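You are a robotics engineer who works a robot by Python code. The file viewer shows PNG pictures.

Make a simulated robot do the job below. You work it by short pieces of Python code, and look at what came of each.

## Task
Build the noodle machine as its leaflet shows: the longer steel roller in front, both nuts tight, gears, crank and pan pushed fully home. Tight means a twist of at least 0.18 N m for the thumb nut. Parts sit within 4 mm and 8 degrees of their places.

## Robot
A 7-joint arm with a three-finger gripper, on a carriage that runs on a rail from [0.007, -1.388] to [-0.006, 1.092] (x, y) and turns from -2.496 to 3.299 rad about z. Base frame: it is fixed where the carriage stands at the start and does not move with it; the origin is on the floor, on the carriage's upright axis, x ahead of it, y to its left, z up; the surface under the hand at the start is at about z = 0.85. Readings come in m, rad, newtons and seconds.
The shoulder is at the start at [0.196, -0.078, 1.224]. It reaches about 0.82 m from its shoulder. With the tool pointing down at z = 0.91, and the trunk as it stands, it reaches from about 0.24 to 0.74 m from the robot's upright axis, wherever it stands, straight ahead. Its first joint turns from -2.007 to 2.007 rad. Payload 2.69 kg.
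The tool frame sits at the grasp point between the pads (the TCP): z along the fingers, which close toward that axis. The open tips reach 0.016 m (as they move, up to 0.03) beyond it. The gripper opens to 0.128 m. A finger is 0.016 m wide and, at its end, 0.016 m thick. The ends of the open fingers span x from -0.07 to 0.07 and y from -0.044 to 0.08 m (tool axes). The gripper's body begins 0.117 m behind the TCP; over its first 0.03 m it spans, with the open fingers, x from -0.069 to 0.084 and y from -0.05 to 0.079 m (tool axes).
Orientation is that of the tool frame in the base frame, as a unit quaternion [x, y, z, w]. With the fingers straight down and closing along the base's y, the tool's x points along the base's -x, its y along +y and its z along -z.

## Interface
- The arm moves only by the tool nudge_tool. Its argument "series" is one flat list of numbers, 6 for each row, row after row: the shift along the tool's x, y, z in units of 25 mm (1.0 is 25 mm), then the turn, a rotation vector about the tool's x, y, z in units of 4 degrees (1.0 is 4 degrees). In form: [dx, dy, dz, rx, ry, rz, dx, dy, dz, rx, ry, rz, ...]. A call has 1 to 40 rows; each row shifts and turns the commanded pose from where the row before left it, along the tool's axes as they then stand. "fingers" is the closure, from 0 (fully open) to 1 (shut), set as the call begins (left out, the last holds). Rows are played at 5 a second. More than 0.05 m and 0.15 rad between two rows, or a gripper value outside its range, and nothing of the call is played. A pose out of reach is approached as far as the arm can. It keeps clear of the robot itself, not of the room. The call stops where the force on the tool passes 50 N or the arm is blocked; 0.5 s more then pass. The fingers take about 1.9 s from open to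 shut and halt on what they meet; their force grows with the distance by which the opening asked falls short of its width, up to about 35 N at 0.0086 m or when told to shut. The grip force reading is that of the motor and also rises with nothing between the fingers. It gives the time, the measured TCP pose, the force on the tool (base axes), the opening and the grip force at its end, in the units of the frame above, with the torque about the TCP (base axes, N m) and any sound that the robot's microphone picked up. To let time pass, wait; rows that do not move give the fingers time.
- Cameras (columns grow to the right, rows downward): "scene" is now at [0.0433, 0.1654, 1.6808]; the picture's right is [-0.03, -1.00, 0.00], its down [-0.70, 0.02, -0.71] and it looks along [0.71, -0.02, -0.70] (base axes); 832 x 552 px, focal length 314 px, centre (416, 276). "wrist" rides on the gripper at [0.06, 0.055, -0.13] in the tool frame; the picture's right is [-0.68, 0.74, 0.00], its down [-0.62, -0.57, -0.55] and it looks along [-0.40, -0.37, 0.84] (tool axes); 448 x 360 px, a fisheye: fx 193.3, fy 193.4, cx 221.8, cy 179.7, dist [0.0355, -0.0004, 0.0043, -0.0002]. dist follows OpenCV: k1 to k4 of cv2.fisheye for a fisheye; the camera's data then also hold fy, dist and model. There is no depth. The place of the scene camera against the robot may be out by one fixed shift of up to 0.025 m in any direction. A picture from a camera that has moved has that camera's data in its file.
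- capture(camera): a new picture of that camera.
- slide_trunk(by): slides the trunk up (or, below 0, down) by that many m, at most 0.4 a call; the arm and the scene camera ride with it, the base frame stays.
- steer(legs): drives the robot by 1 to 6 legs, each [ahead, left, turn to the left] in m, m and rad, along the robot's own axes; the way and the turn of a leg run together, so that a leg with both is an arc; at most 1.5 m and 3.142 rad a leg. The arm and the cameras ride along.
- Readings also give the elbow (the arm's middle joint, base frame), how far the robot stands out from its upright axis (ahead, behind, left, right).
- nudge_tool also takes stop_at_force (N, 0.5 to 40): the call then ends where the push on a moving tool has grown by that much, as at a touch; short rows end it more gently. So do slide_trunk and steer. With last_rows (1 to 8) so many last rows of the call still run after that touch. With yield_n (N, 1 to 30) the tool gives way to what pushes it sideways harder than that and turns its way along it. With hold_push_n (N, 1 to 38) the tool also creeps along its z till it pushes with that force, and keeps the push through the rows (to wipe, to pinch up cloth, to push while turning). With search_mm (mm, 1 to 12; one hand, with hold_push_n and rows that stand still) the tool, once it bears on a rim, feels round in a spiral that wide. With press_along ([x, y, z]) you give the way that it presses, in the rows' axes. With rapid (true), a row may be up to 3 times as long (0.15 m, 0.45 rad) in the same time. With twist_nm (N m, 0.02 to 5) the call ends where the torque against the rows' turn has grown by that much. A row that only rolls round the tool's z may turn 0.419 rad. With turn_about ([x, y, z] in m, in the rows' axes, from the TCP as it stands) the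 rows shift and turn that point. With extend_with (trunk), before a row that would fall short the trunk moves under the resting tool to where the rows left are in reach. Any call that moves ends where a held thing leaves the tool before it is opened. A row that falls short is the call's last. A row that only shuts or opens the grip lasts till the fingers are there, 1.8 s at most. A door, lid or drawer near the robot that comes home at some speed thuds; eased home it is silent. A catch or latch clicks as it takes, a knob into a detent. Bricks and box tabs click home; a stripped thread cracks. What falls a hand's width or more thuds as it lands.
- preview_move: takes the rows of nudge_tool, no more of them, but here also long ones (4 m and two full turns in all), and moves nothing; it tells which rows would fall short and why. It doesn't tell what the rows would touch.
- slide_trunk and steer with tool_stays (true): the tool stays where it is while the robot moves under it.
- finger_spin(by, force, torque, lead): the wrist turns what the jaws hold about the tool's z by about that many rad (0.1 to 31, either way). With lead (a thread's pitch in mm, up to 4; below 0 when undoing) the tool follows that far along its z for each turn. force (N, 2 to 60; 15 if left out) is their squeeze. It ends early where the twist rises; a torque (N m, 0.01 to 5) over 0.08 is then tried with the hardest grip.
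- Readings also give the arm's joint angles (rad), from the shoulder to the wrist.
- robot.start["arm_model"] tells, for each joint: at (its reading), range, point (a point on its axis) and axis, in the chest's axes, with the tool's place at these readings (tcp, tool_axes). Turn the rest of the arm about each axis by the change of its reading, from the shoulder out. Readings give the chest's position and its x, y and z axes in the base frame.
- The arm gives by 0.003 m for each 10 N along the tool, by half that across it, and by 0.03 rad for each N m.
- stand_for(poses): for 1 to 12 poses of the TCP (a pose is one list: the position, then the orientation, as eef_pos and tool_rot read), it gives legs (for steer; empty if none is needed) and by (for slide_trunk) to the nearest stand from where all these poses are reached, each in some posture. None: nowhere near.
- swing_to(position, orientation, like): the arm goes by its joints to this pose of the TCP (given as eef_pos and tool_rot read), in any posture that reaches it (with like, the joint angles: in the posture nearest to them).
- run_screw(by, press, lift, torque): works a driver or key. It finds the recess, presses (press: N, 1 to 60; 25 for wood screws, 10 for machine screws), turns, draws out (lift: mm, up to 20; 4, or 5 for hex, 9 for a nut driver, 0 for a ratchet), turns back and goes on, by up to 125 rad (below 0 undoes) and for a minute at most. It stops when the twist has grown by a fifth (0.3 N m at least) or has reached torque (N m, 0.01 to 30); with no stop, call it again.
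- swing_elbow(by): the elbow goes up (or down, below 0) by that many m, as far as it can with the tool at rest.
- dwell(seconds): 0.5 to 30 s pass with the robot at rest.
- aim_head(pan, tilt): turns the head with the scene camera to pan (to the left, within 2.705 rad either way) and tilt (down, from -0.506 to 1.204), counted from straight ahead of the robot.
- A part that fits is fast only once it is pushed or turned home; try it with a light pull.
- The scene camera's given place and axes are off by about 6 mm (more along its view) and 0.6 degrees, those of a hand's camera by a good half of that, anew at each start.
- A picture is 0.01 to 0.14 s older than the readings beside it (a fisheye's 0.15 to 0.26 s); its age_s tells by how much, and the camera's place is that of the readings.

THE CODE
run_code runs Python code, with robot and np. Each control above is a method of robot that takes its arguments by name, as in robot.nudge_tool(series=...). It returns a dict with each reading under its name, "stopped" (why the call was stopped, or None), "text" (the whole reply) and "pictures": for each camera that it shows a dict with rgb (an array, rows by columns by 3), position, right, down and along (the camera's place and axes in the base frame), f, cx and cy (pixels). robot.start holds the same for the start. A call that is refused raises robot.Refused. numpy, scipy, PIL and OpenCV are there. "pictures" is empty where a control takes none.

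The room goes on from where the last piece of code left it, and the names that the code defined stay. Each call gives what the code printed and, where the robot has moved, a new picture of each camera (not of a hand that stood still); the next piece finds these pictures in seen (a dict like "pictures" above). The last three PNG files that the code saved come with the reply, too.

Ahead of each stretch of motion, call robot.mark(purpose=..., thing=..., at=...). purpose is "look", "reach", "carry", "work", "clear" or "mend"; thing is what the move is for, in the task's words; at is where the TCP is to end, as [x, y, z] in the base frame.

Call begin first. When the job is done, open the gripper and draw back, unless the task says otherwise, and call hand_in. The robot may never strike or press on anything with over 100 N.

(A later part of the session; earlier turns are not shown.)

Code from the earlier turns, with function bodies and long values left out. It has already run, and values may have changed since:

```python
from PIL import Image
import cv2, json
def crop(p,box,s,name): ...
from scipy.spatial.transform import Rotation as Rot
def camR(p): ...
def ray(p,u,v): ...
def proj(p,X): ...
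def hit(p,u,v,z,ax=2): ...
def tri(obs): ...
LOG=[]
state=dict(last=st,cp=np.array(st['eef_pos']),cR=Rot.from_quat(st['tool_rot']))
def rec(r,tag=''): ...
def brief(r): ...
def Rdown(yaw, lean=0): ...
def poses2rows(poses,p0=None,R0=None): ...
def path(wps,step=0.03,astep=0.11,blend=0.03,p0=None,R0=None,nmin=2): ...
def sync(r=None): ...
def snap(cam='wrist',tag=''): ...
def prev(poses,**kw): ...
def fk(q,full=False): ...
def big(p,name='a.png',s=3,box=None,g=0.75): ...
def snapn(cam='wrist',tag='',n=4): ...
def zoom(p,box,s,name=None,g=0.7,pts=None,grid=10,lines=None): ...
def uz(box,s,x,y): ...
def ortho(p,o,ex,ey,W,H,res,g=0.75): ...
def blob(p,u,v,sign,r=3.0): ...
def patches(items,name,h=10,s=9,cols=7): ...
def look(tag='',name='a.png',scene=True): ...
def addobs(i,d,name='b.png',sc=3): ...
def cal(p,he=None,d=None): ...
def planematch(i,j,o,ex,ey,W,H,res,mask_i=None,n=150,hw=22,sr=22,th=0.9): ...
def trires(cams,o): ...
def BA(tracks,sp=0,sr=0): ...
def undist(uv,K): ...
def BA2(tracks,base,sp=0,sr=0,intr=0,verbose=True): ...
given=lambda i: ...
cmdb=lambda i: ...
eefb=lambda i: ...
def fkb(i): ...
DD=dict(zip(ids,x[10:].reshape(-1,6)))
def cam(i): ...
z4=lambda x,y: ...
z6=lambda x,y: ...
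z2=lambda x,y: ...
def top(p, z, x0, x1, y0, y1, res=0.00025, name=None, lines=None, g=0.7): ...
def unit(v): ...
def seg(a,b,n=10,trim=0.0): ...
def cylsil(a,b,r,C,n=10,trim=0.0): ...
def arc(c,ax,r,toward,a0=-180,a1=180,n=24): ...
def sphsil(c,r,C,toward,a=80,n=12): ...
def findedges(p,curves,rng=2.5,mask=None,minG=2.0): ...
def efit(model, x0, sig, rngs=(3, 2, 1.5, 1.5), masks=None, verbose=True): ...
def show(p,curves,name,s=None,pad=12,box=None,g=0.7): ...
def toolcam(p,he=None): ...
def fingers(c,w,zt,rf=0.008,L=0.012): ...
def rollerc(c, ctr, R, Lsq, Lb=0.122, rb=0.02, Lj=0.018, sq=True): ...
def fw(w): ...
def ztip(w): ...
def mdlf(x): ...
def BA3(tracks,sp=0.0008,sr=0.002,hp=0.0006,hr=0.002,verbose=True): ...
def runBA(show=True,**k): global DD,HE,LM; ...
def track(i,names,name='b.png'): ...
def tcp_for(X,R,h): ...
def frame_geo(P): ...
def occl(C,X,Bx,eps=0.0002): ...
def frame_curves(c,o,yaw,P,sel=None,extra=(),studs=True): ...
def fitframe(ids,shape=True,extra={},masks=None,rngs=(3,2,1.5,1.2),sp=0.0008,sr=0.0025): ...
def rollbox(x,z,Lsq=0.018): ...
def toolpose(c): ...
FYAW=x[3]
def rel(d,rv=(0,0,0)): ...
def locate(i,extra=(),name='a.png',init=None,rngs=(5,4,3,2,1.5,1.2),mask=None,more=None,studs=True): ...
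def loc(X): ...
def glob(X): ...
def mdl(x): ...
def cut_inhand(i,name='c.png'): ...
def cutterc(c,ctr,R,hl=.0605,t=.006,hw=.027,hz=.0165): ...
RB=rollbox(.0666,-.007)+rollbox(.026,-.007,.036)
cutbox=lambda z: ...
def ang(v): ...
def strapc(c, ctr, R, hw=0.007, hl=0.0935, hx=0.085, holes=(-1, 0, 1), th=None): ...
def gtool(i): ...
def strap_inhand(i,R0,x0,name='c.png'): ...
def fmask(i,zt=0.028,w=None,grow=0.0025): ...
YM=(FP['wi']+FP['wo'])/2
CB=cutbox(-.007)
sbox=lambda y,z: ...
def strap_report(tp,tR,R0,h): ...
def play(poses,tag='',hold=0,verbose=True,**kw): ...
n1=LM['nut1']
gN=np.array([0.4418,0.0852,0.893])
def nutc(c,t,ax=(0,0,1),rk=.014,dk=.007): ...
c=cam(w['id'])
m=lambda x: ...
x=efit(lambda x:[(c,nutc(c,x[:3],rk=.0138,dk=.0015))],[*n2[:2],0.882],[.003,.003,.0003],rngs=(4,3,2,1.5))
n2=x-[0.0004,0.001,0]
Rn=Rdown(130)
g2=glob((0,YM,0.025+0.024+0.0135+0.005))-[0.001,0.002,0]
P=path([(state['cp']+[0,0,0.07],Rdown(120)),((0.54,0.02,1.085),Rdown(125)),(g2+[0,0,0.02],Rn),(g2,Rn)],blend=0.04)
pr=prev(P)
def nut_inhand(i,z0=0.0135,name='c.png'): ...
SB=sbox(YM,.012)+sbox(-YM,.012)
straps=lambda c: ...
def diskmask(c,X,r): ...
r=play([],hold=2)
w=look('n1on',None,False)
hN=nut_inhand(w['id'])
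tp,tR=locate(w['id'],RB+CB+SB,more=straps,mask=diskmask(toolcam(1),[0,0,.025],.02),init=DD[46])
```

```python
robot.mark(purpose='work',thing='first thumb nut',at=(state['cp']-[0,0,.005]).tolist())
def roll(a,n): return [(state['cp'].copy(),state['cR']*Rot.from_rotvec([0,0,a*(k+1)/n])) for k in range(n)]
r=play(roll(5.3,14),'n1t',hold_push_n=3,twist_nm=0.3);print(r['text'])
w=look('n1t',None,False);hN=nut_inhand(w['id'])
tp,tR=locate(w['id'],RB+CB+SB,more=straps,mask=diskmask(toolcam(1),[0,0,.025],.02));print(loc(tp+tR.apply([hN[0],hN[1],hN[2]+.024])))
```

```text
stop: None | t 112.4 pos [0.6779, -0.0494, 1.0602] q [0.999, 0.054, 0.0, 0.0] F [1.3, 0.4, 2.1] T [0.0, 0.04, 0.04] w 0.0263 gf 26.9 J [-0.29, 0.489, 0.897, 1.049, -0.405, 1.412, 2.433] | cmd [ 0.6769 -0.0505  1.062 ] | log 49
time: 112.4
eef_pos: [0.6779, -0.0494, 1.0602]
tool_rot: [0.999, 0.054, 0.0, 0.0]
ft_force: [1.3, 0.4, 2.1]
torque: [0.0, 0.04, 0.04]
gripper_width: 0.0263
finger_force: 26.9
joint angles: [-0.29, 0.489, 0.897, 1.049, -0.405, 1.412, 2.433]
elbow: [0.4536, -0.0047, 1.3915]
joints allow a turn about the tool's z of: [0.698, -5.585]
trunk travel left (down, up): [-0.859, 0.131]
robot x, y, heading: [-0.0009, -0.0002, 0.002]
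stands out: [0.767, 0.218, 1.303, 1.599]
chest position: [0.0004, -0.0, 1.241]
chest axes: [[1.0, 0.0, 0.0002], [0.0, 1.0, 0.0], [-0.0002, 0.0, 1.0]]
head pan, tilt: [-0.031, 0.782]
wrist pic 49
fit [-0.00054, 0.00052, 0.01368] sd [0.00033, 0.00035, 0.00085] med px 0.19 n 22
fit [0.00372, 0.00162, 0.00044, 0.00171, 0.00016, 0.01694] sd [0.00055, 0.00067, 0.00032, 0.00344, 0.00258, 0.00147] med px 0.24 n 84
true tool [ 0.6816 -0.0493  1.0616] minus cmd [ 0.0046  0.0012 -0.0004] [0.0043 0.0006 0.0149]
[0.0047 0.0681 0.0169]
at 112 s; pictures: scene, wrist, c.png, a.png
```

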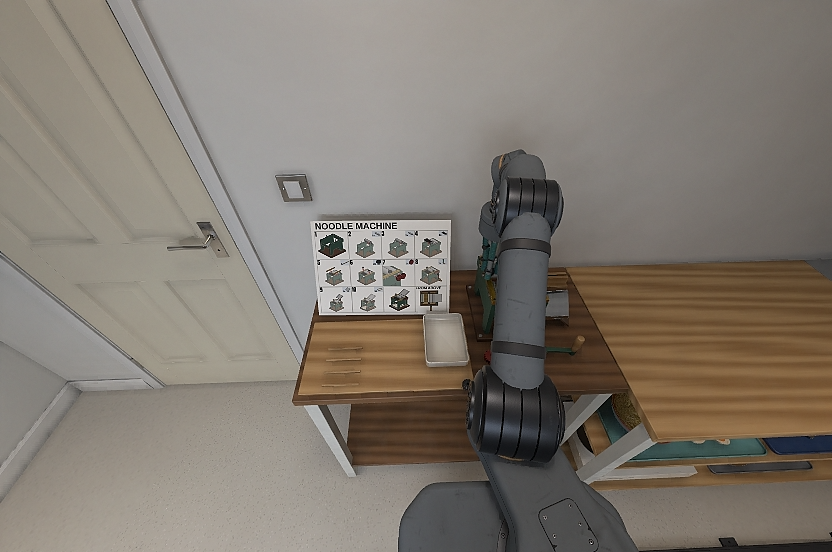

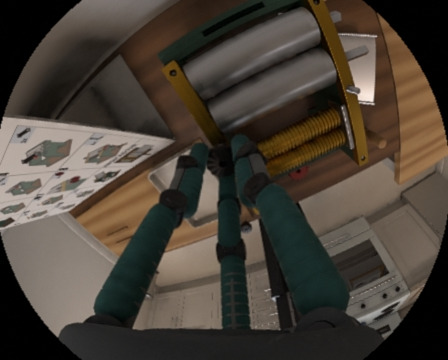

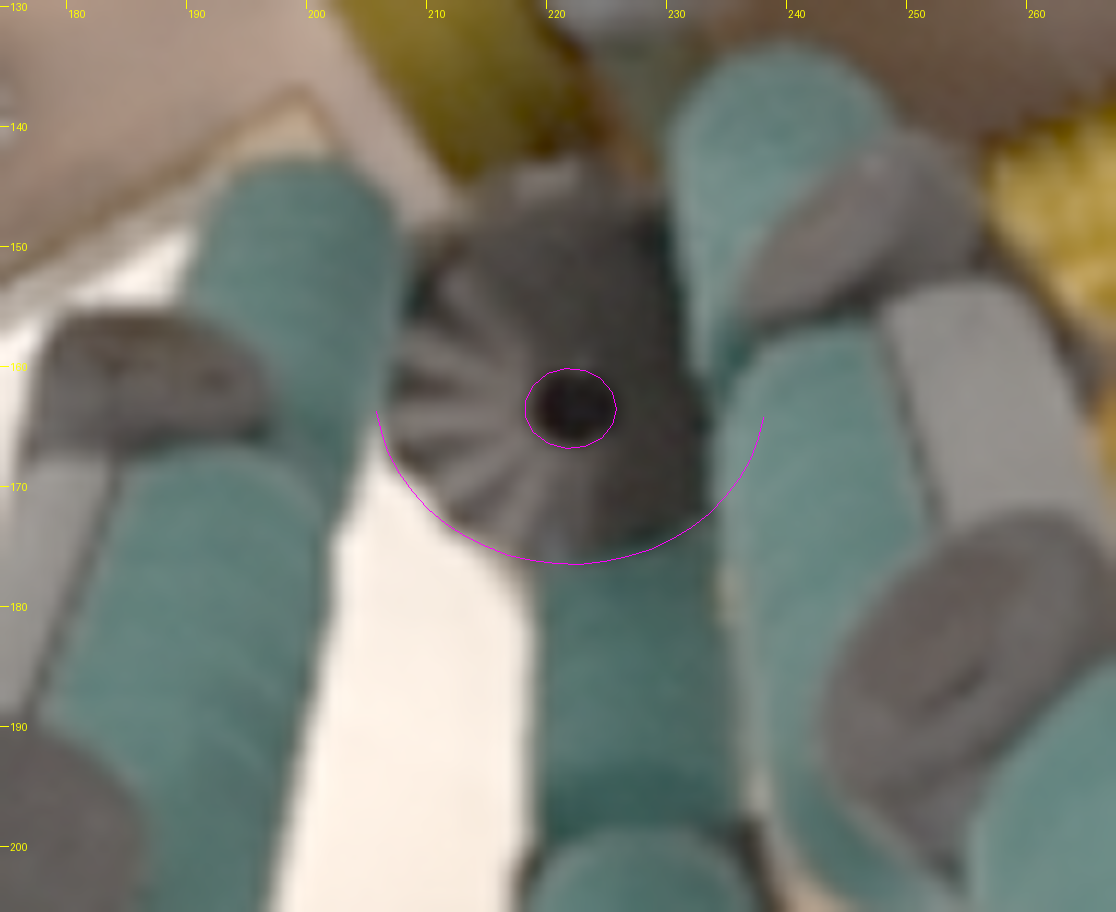

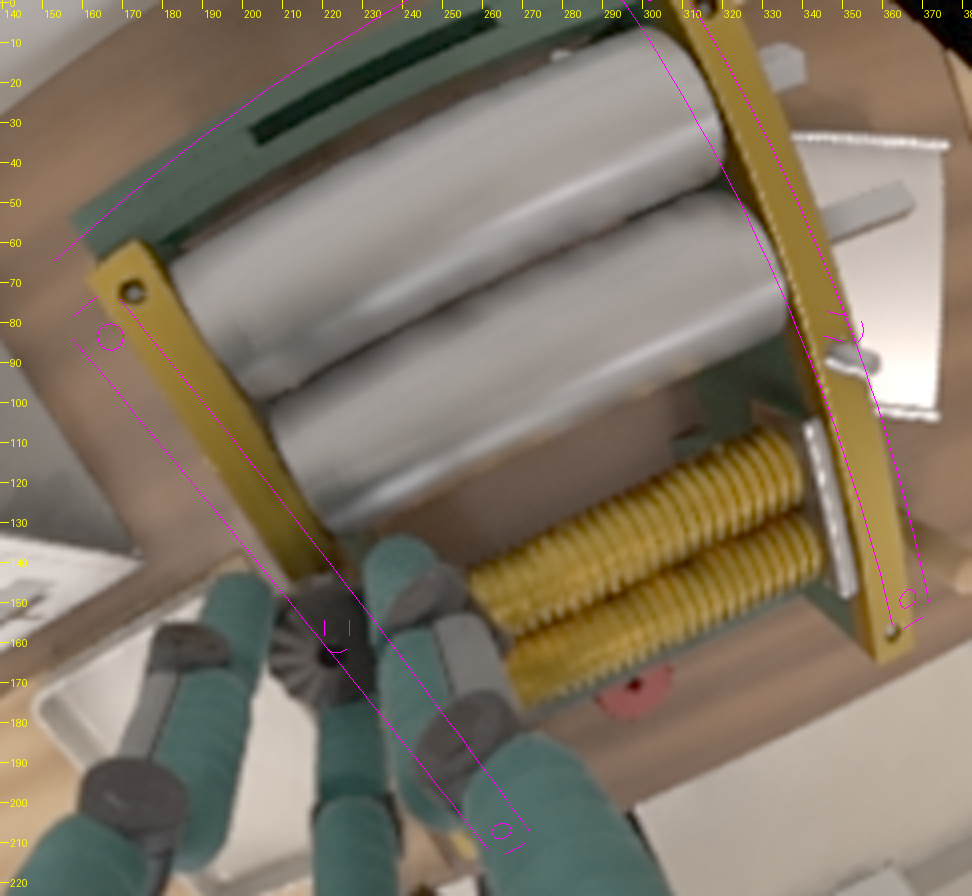

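```python
r=rec(robot.finger_spin(by=25,force=20,torque=0.3,lead=1.5));print(r['text'])
```

```text
time: 165.1
eef_pos: [0.6774, -0.0496, 1.0565]
tool_rot: [-0.01, 1.0, -0.004, 0.001]
ft_force: [-0.1, -0.7, -1.0]
mean force: [0.04, -0.17, 0.07]
torque: [0.02, -0.02, 0.01]
gripper_width: 0.0392
finger_force: 0.0
joint angles: [0.12, -0.059, 0.843, 1.18, -0.379, 1.319, -0.445]
elbow: [0.4549, -0.0339, 1.4071]
trunk travel left (down, up): [-0.859, 0.131]
robot x, y, heading: [-0.0009, -0.0002, 0.002]
stands out: [0.747, 0.218, 1.303, 1.599]
chest position: [0.0007, -0.0, 1.241]
chest axes: [[1.0, 0.0, 0.0], [0.0, 1.0, 0.0], [0.0, 0.0, 1.0]]
head pan, tilt: [-0.031, 0.782]
fingers rolled: 19.914
strokes: 9
stopped: the twist at the wrist rose to the torque asked for
at 165 s; pictures: scene, wrist
```

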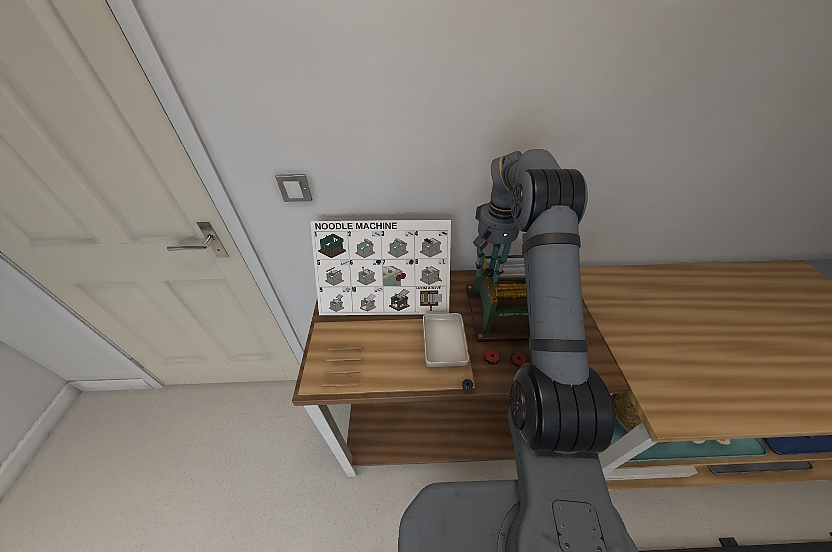

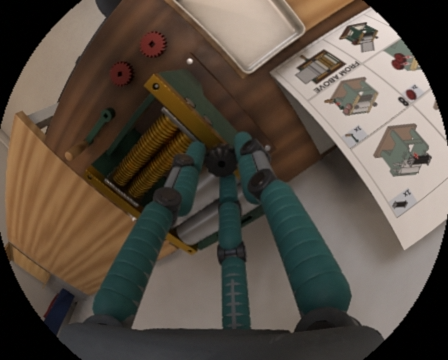

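```python
state['cp']=np.array(r['eef_pos'])-[0.0005,0.0012,0];state['cR']=Rdown(1.15)
w=look('n1done',None,False);hN=nut_inhand(w['id'],name='b.png')
tp,tR=locate(w['id'],RB+CB+SB,more=straps,mask=diskmask(toolcam(1),[0,0,.025],.02));print('nut bottom',loc(tp+tR.apply([hN[0],hN[1],hN[2]+.024])))
Rn=Rdown(105);gN=np.r_[n2[:2],0.8955]
robot.mark(purpose='reach',thing='second thumb nut',at=gN.tolist())
P=path([rel((0,0,0.04)),((0.52,0.0,1.07),Rdown(70)),(gN+[0,0,0.07],Rn),(gN+[0,0,0.026],Rn)],blend=0.018,astep=0.14)
r=play(P,'n2a',hold=2);w=look('n2a',None)
c=cam(w['id']);m=lambda x:[(c,nutc(c,x[:3],rk=.0138,dk=.0015))]
x=efit(m,[*n2[:2],.882],[.003,.003,.0005],rngs=(4,3,2,1.5),masks=[fmask(w['id'],.03,grow=.001)]);show(*m(x)[0],'c.png',pad=30)
tp,tR=gtool(w['id']);print('nut rel tcp',x[:3]-tp,'given-cmd',tp-state['cp'],(tR*state['cR'].inv()).as_rotvec())
```

```text
wrist pic 50
fit [-4e-05, -7e-05, 0.01382] sd [0.00031, 0.00031, 0.00075] med px 0.13 n 32
fit [1e-05, 0.00055, -0.00038, -0.00301, -0.00016, -0.002] sd [0.0004, 0.00035, 0.00067, 0.00284, 0.00159, 0.00111] med px 0.19 n 118
true tool [ 0.6767 -0.0481  1.0568] minus cmd [-0.0002  0.0027  0.0003] [-0.0102  0.0004 -0.0028]
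nut bottom [0.0003 0.0694 0.0119]
stop: None | t 169.7 pos [0.4228, 0.0306, 0.9184] q [0.793, -0.61, 0.004, 0.003] F [0.6, 0.2, 0.4] T [-0.02, 0.0, -0.03] w 0.0392 gf 0.1 J [0.572, -1.049, 0.735, 2.384, -0.356, 0.033, -1.012] | cmd [0.4213 0.0312 0.9215] | log 51
wrist pic 51
fit [0.42312, 0.03423, 0.88197] sd [0.00017, 0.00025, 0.00049] med px 0.21 n 36
nut rel tcp [-0.0001  0.0015 -0.0371] given-cmd [ 0.0019  0.0016 -0.0024] [-0.009  -0.0024 -0.0012]
at 170 s; pictures: scene, wrist, b.png, a.png, c.png
```

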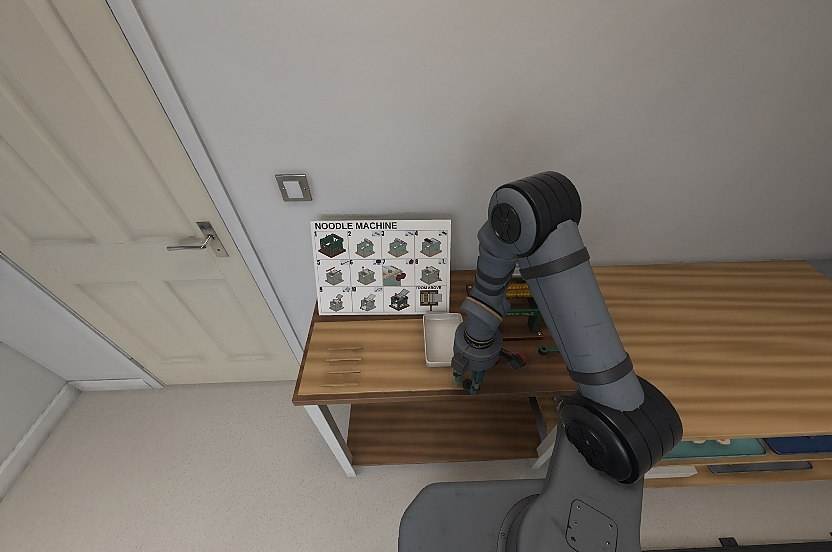

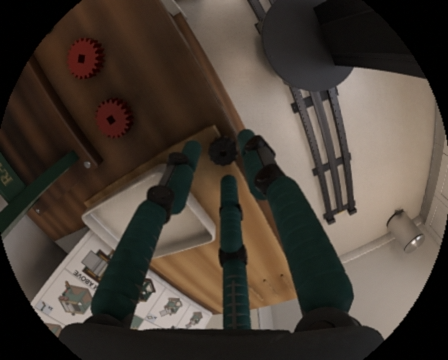

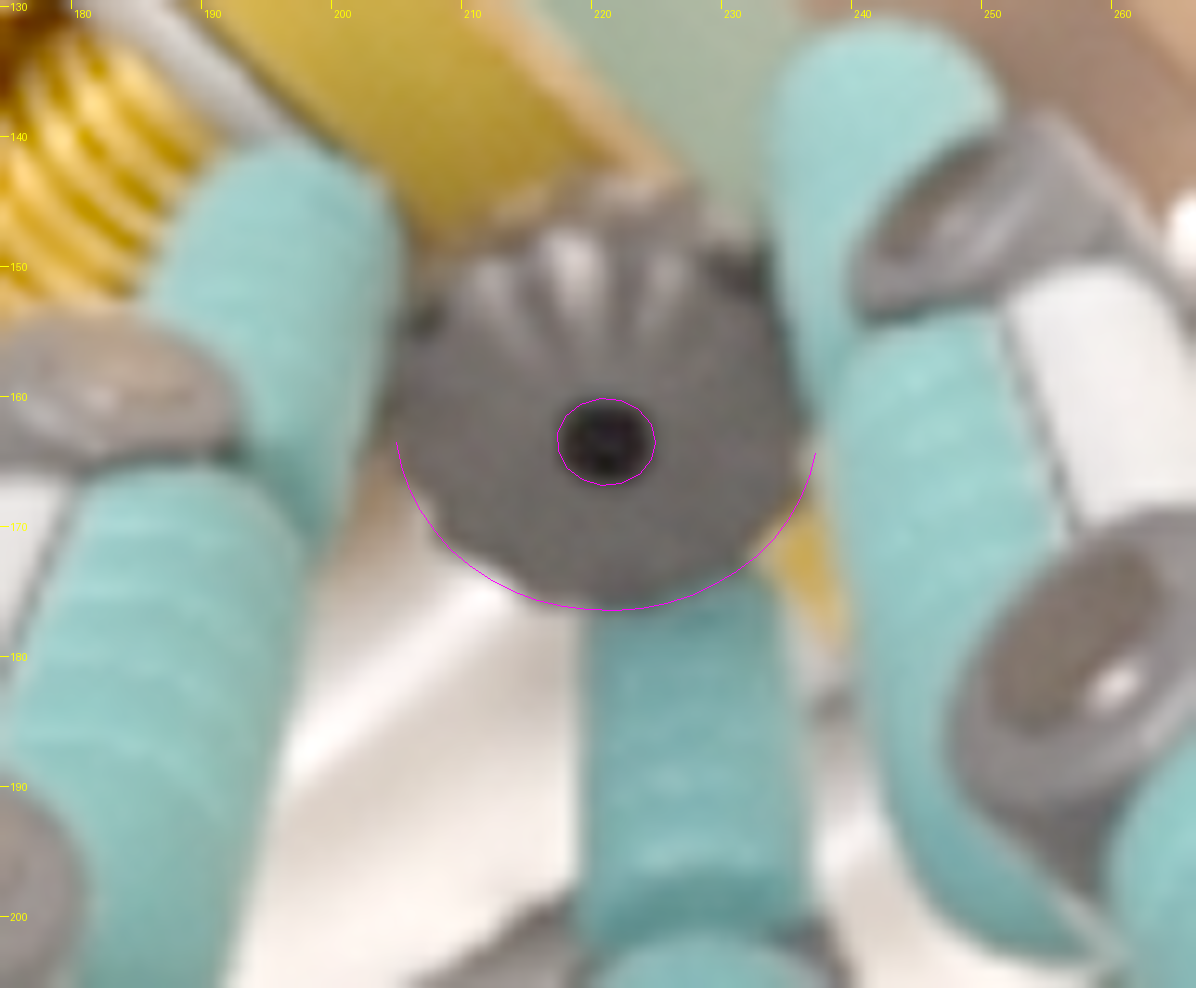

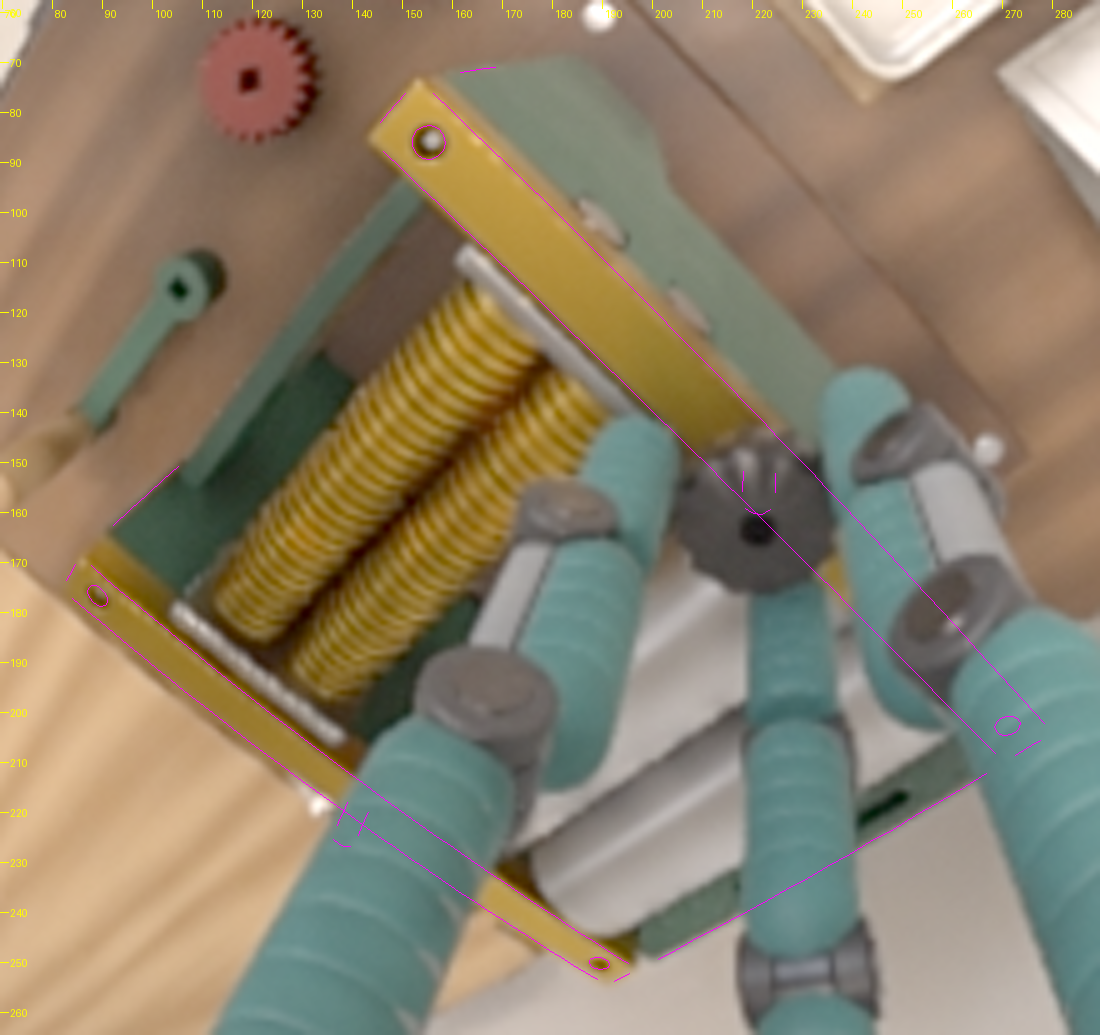

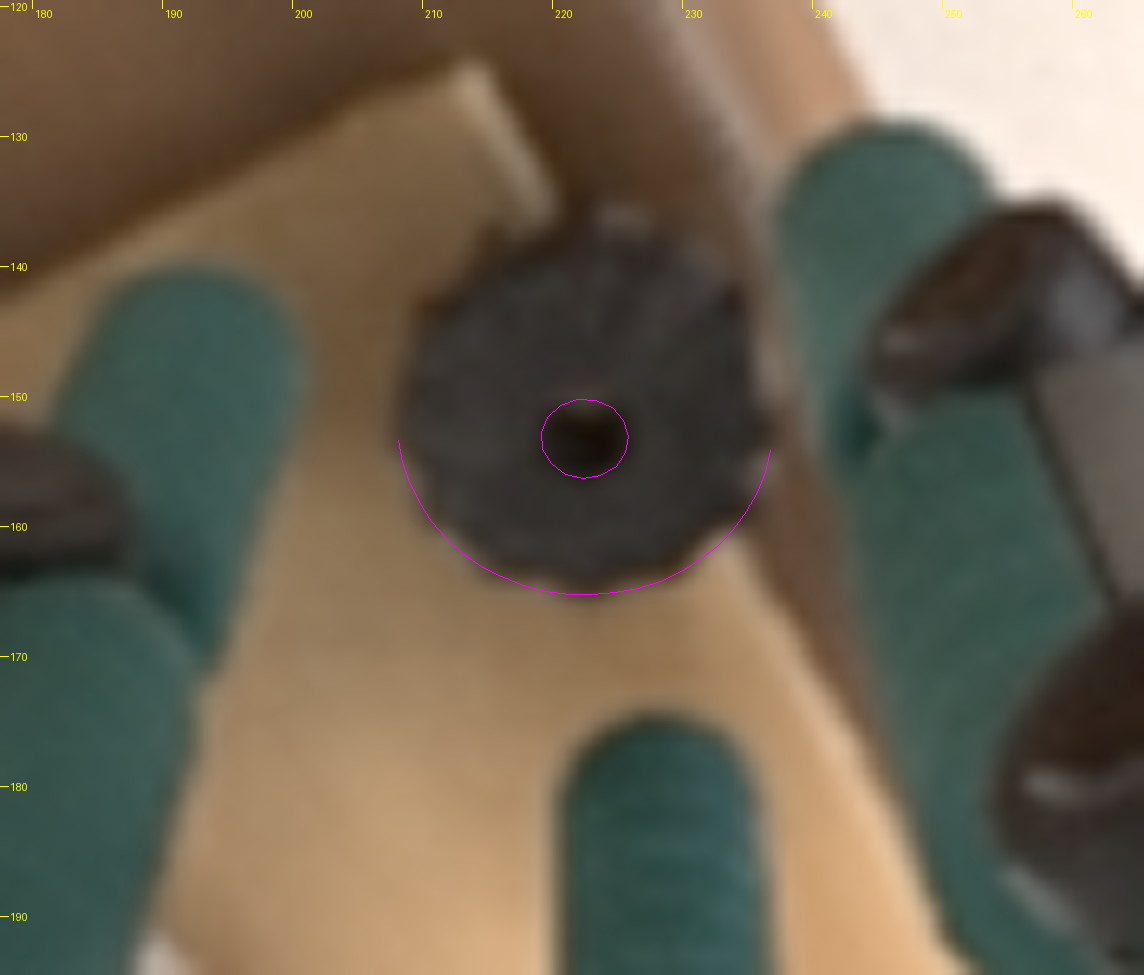

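```python
state['cp']=state['cp']+[0.001,0,-0.0027];state['cR']=Rot.from_rotvec([-0.008,0,0])*state['cR']
p0=state['cp']+[0,0.0012,0]
r=play(path([(p0-[0,0,.007],Rn),(p0-[0,0,.0236],Rn)],step=0.007),'n2b',stop_at_force=4);assert not r['stopped']
r=play([],hold=1,fingers=fw(0.018));assert 0.024<r['gripper_width']<0.031
Rn=Rdown(105);g2=glob((0,-YM,0.025+0.024+0.0135+0.005))-[0.001,0.0012,0]
robot.mark(purpose='carry',thing='second thumb nut',at=(g2-[0,0,.012]).tolist())
P=path([(state['cp']+[0,0,0.08],Rn),((0.52,-0.09,1.085),Rn),(g2+[0,0,0.02],Rn),(g2,Rn)],blend=0.04)
pr=prev(P);assert 'every row' in pr['text']
r=play(P,'n2over',hold=2);w=look('n2over',None)
hN=nut_inhand(w['id'])
NB=[((-.014,s*YM-.014,.012),(.014,s*YM+.014,.036)) for s in(1,-1)]
tp,tR=locate(w['id'],RB+CB+SB+NB[:1],more=straps,mask=diskmask(toolcam(1),[0,0,.025],.02));e=loc(tp+tR.apply([hN[0],hN[1],hN[2]+.024]));print(e)
```

```text
stop: None | t 171.3 pos [0.4219, 0.0332, 0.8966] q [0.792, -0.61, 0.001, 0.0] F [-0.6, 0.6, -0.1] T [-0.01, 0.01, -0.02] w 0.0392 gf 0.1 J [0.665, -1.168, 0.827, 2.307, -0.342, 0.007, -0.99] | cmd [0.4223 0.0324 0.8952] | log 53
stop: None | t 172.3 pos [0.422, 0.0332, 0.8965] q [0.792, -0.61, 0.001, 0.0] F [-0.4, -0.2, -0.9] T [0.0, 0.04, 0.03] w 0.0266 gf 25.0 J [0.665, -1.168, 0.827, 2.307, -0.342, 0.007, -0.99] | cmd [0.4223 0.0324 0.8952] | log 53
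every row is in reach
stop: None | t 176.5 pos [0.6775, -0.1897, 1.0779] q [0.793, -0.609, 0.001, 0.001] F [-0.3, 0.8, -0.1] T [0.0, 0.0, -0.04] w 0.0266 gf 25.6 J [0.428, -0.173, 0.955, 0.86, -0.468, 1.58, -2.553] | cmd [ 0.6761 -0.1889  1.0745] | log 53
wrist pic 53
fit [-0.00056, 0.00076, 0.01516] sd [0.00034, 0.00033, 0.00082] med px 0.15 n 23
fit [-0.00044, -0.00054, -0.00076, 0.00656, 0.00222, 0.00068] sd [0.00061, 0.0003, 0.00036, 0.0018, 0.00234, 0.00103] med px 0.18 n 126
true tool [ 0.6761 -0.1887  1.0766] minus cmd [0.0001 0.0002 0.002 ] [ 0.0063 -0.0002 -0.0006]
[-0.0018 -0.0701  0.0304]
at 177 s; pictures: scene, wrist, c.png, a.png
```

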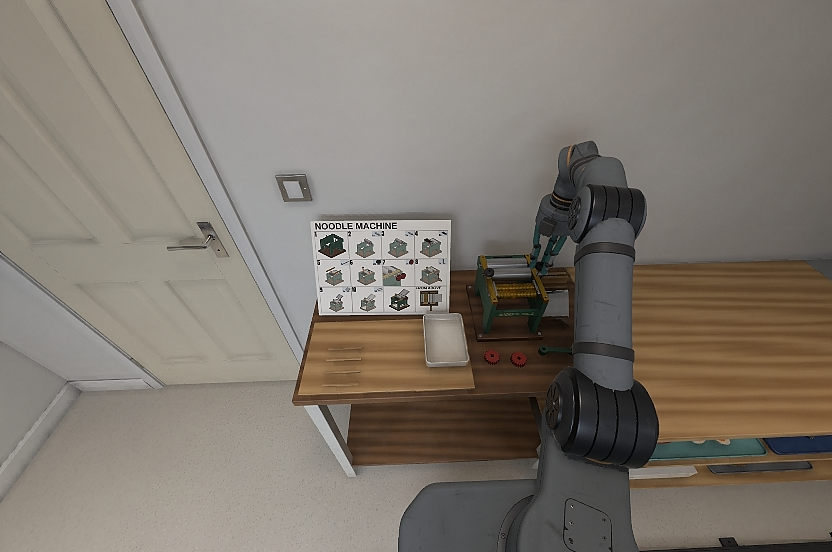

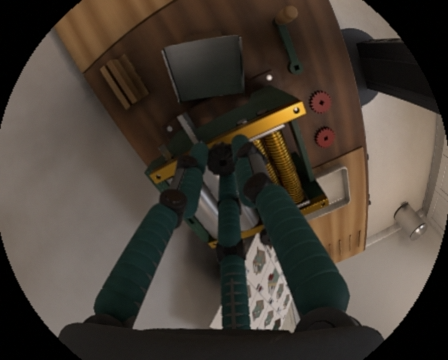

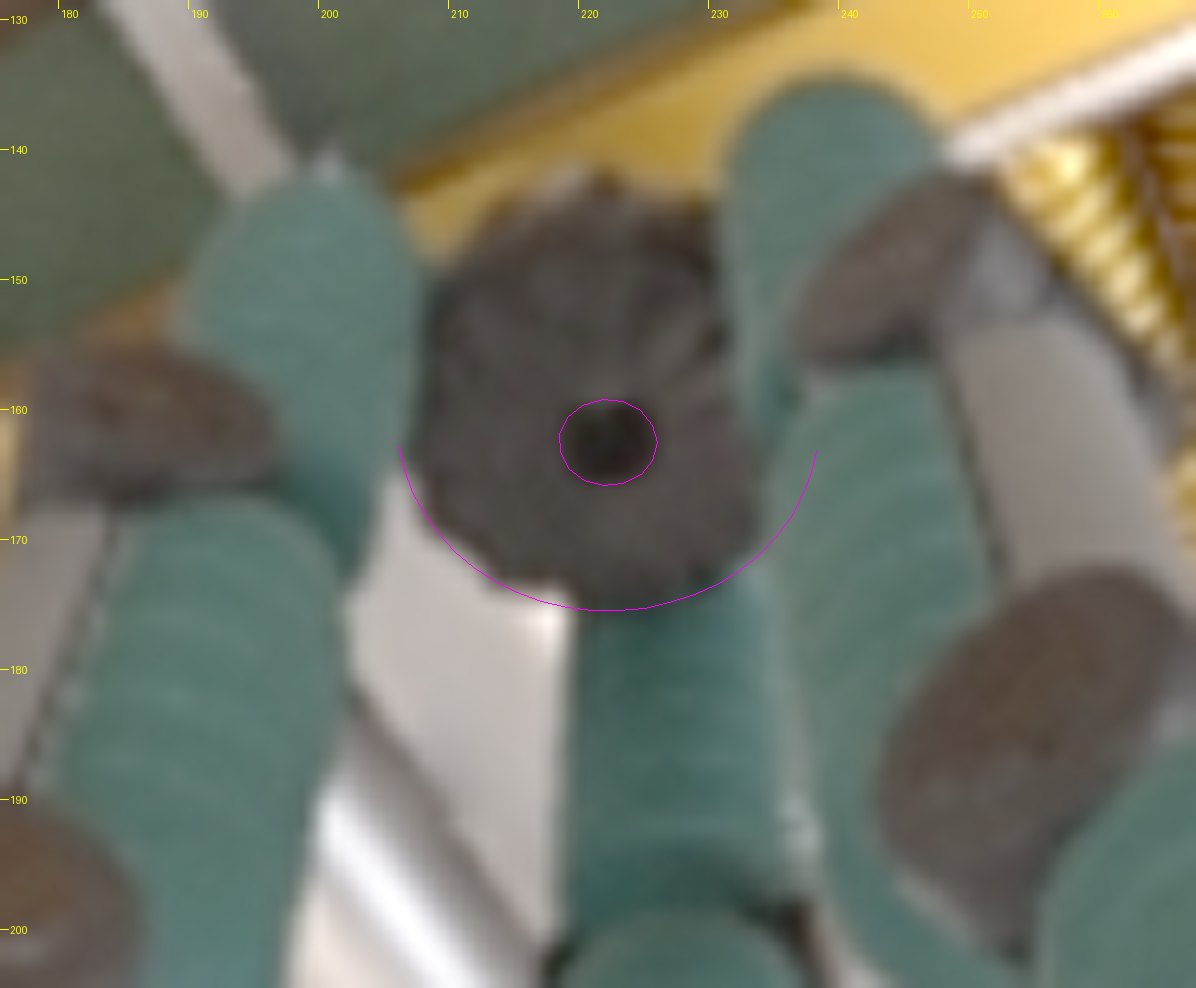

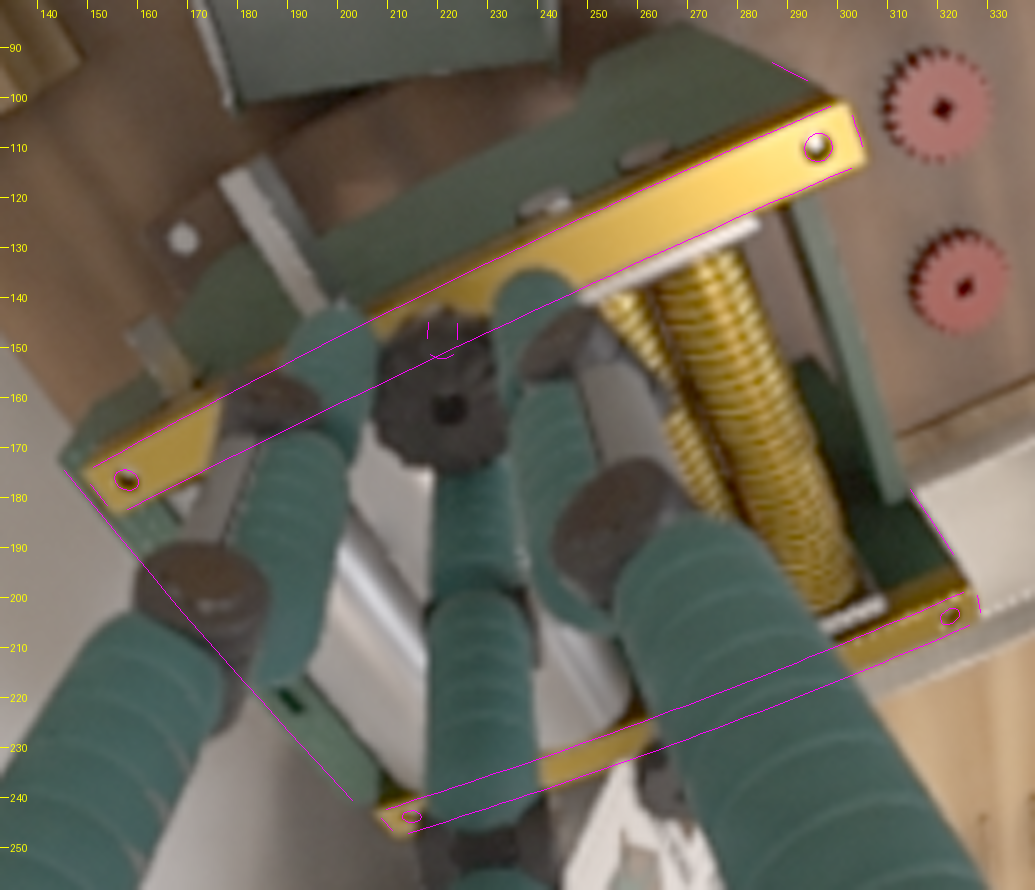

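```python
r=play(path([rel((0.0013,0.0002,-0.003),(-0.003,0,0)),rel((0.0013,0.0002,-0.018),(-0.003,0,0))],step=0.003,blend=0.001),'n2on',stop_at_force=4)
assert r['stopped'] and r['eef_pos'][2]<1.067
robot.mark(purpose='work',thing='second thumb nut',at=(state['cp']-[0,0,.005]).tolist())
z0=r['eef_pos'][2]
r=play(roll(5.3,14),'n2t',hold_push_n=3,twist_nm=0.3)
assert not r['stopped']
r=rec(robot.finger_spin(by=25,force=20,torque=0.3,lead=1.25));print(r['text'])
```

```text
stop: stopped in row 8: the force on the tool changed by as much as was asked; the commanded pose now lies on the row's line, as far along as the tool got | t 178.7 pos [0.6793, -0.19, 1.061] q [0.793, -0.609, 0.002, 0.0] F [2.8, 0.4, -4.3] T [0.03, -0.04, -0.03] w 0.0266 gf 24.7 J [0.436, -0.183, 0.965, 0.902, -0.44, 1.508, -2.522] | cmd [ 0.6774 -0.1887  1.061 ] | log 55
stop: None | t 181.9 pos [0.6787, -0.1882, 1.0593] q [0.986, -0.164, 0.001, 0.0] F [4.2, -2.6, 2.1] T [0.02, 0.08, 0.02] w 0.0266 gf 25.2 J [-0.138, 0.565, 1.098, 0.627, -0.518, 1.702, 2.525] | cmd [ 0.6774 -0.1887  1.061 ] | log 55
time: 235.7
eef_pos: [0.6799, -0.1879, 1.0552]
tool_rot: [0.45, 0.893, -0.003, 0.001]
ft_force: [-0.1, 0.6, -0.2]
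mean force: [0.22, 0.18, -0.25]
torque: [0.03, 0.01, -0.04]
gripper_width: 0.0398
finger_force: 0.0
joint angles: [0.253, 0.054, 0.974, 0.909, -0.442, 1.494, 0.195]
elbow: [0.4579, -0.1154, 1.3713]
trunk travel left (down, up): [-0.859, 0.131]
robot x, y, heading: [-0.0009, -0.0002, 0.002]
stands out: [0.75, 0.219, 1.303, 1.599]
chest position: [-0.0001, 0.0003, 1.2407]
chest axes: [[1.0, 0.0, 0.0], [0.0, 1.0, 0.0], [0.0, 0.0, 1.0]]
head pan, tilt: [-0.031, 0.782]
fingers rolled: 20.403
strokes: 9
stopped: the twist at the wrist rose to the torque asked for
at 236 s; pictures: scene, wrist
```

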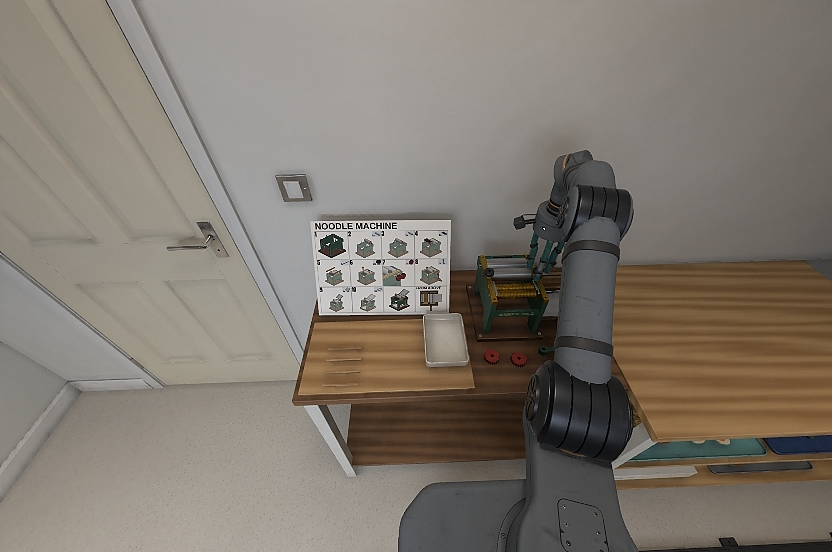

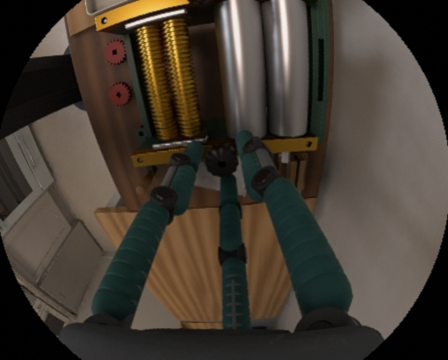

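```python
state['cp']=np.array([0.6774,-0.1887,1.0535]);state['cR']=Rot.from_rotvec([-.003,0,0])*Rdown(-53.5)
w=look('n2done',None);hN=nut_inhand(w['id'],name='b.png')
tp,tR=locate(w['id'],RB+CB+SB+NB,more=straps,mask=diskmask(toolcam(1),[0,0,.025],.02));print('nut bottom',loc(tp+tR.apply([hN[0],hN[1],hN[2]+.024])))
def Rside(rollv=0,lean=0):
    # tool z along +y (lean>0 tips it toward +x); roll 0: tool y up
    return Rot.from_euler('z',-lean,degrees=True)*Rot.from_matrix(np.array([[-1,0,0],[0,0,1],[0,1,0]]).T)*Rot.from_euler('z',rollv,degrees=True)
for xx in (0.7027,0.7437):
  for lean in (0,2,4,7):
    R=Rside(-30,lean);ps=[list(np.array([xx,y,1.0])-R.apply([0,0,.03]))+list(R.as_quat()) for y in(-0.197,-0.24)]
    print(xx,lean,robot.stand_for(poses=[[float(v) for v in p_] for p_ in ps])['text'].replace('\n',' | '))
ims=[zoom(LOG[i],b,5) for i,b in[(40,(165,20,285,125)),(53,(145,20,265,125)),(27,(75,0,195,115)),(2,(160,75,280,190))]]
im=Image.new('RGB',(1200,1100))
for k,a in enumerate(ims): im.paste(a,((k%2)*600,(k//2)*525))
im.save('a.png');big(w,'b.png',g=.5)
```

```text
wrist pic 55
fit [-0.0001, 5e-05, 0.01362] sd [0.00031, 0.00031, 0.00074] med px 0.16 n 33
fit [0.00028, -0.00214, -0.00047, -0.00501, 0.00641, -0.00483] sd [0.00038, 0.00038, 0.0001, 0.00186, 0.00163, 0.00062] med px 0.17 n 137
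true tool [ 0.6769 -0.1885  1.0563] minus cmd [-0.0005  0.0002  0.0028] [-0.0077  0.0085 -0.0037]
nut bottom [-0.0004 -0.071   0.0116]
0.7027 0 legs: [[0.0024, -0.452, 0.0]] | by: -0.2
0.7027 2 legs: [[0.0024, -0.452, 0.0]] | by: -0.2
0.7027 4 legs: [[0.0024, -0.452, 0.0]] | by: -0.2
0.7027 7 legs: [[0.0024, -0.452, 0.0]] | by: -0.2
0.7437 0 legs: None | by: None
0.7437 2 legs: [[0.0027, -0.5199, 0.0], [0.0, 0.0, 0.262]] | by: -0.2
0.7437 4 legs: [[0.0024, -0.452, 0.0]] | by: -0.2
0.7437 7 legs: [[0.0024, -0.452, 0.0]] | by: -0.2
at 236 s; pictures: scene, wrist, a.png, b.png
```

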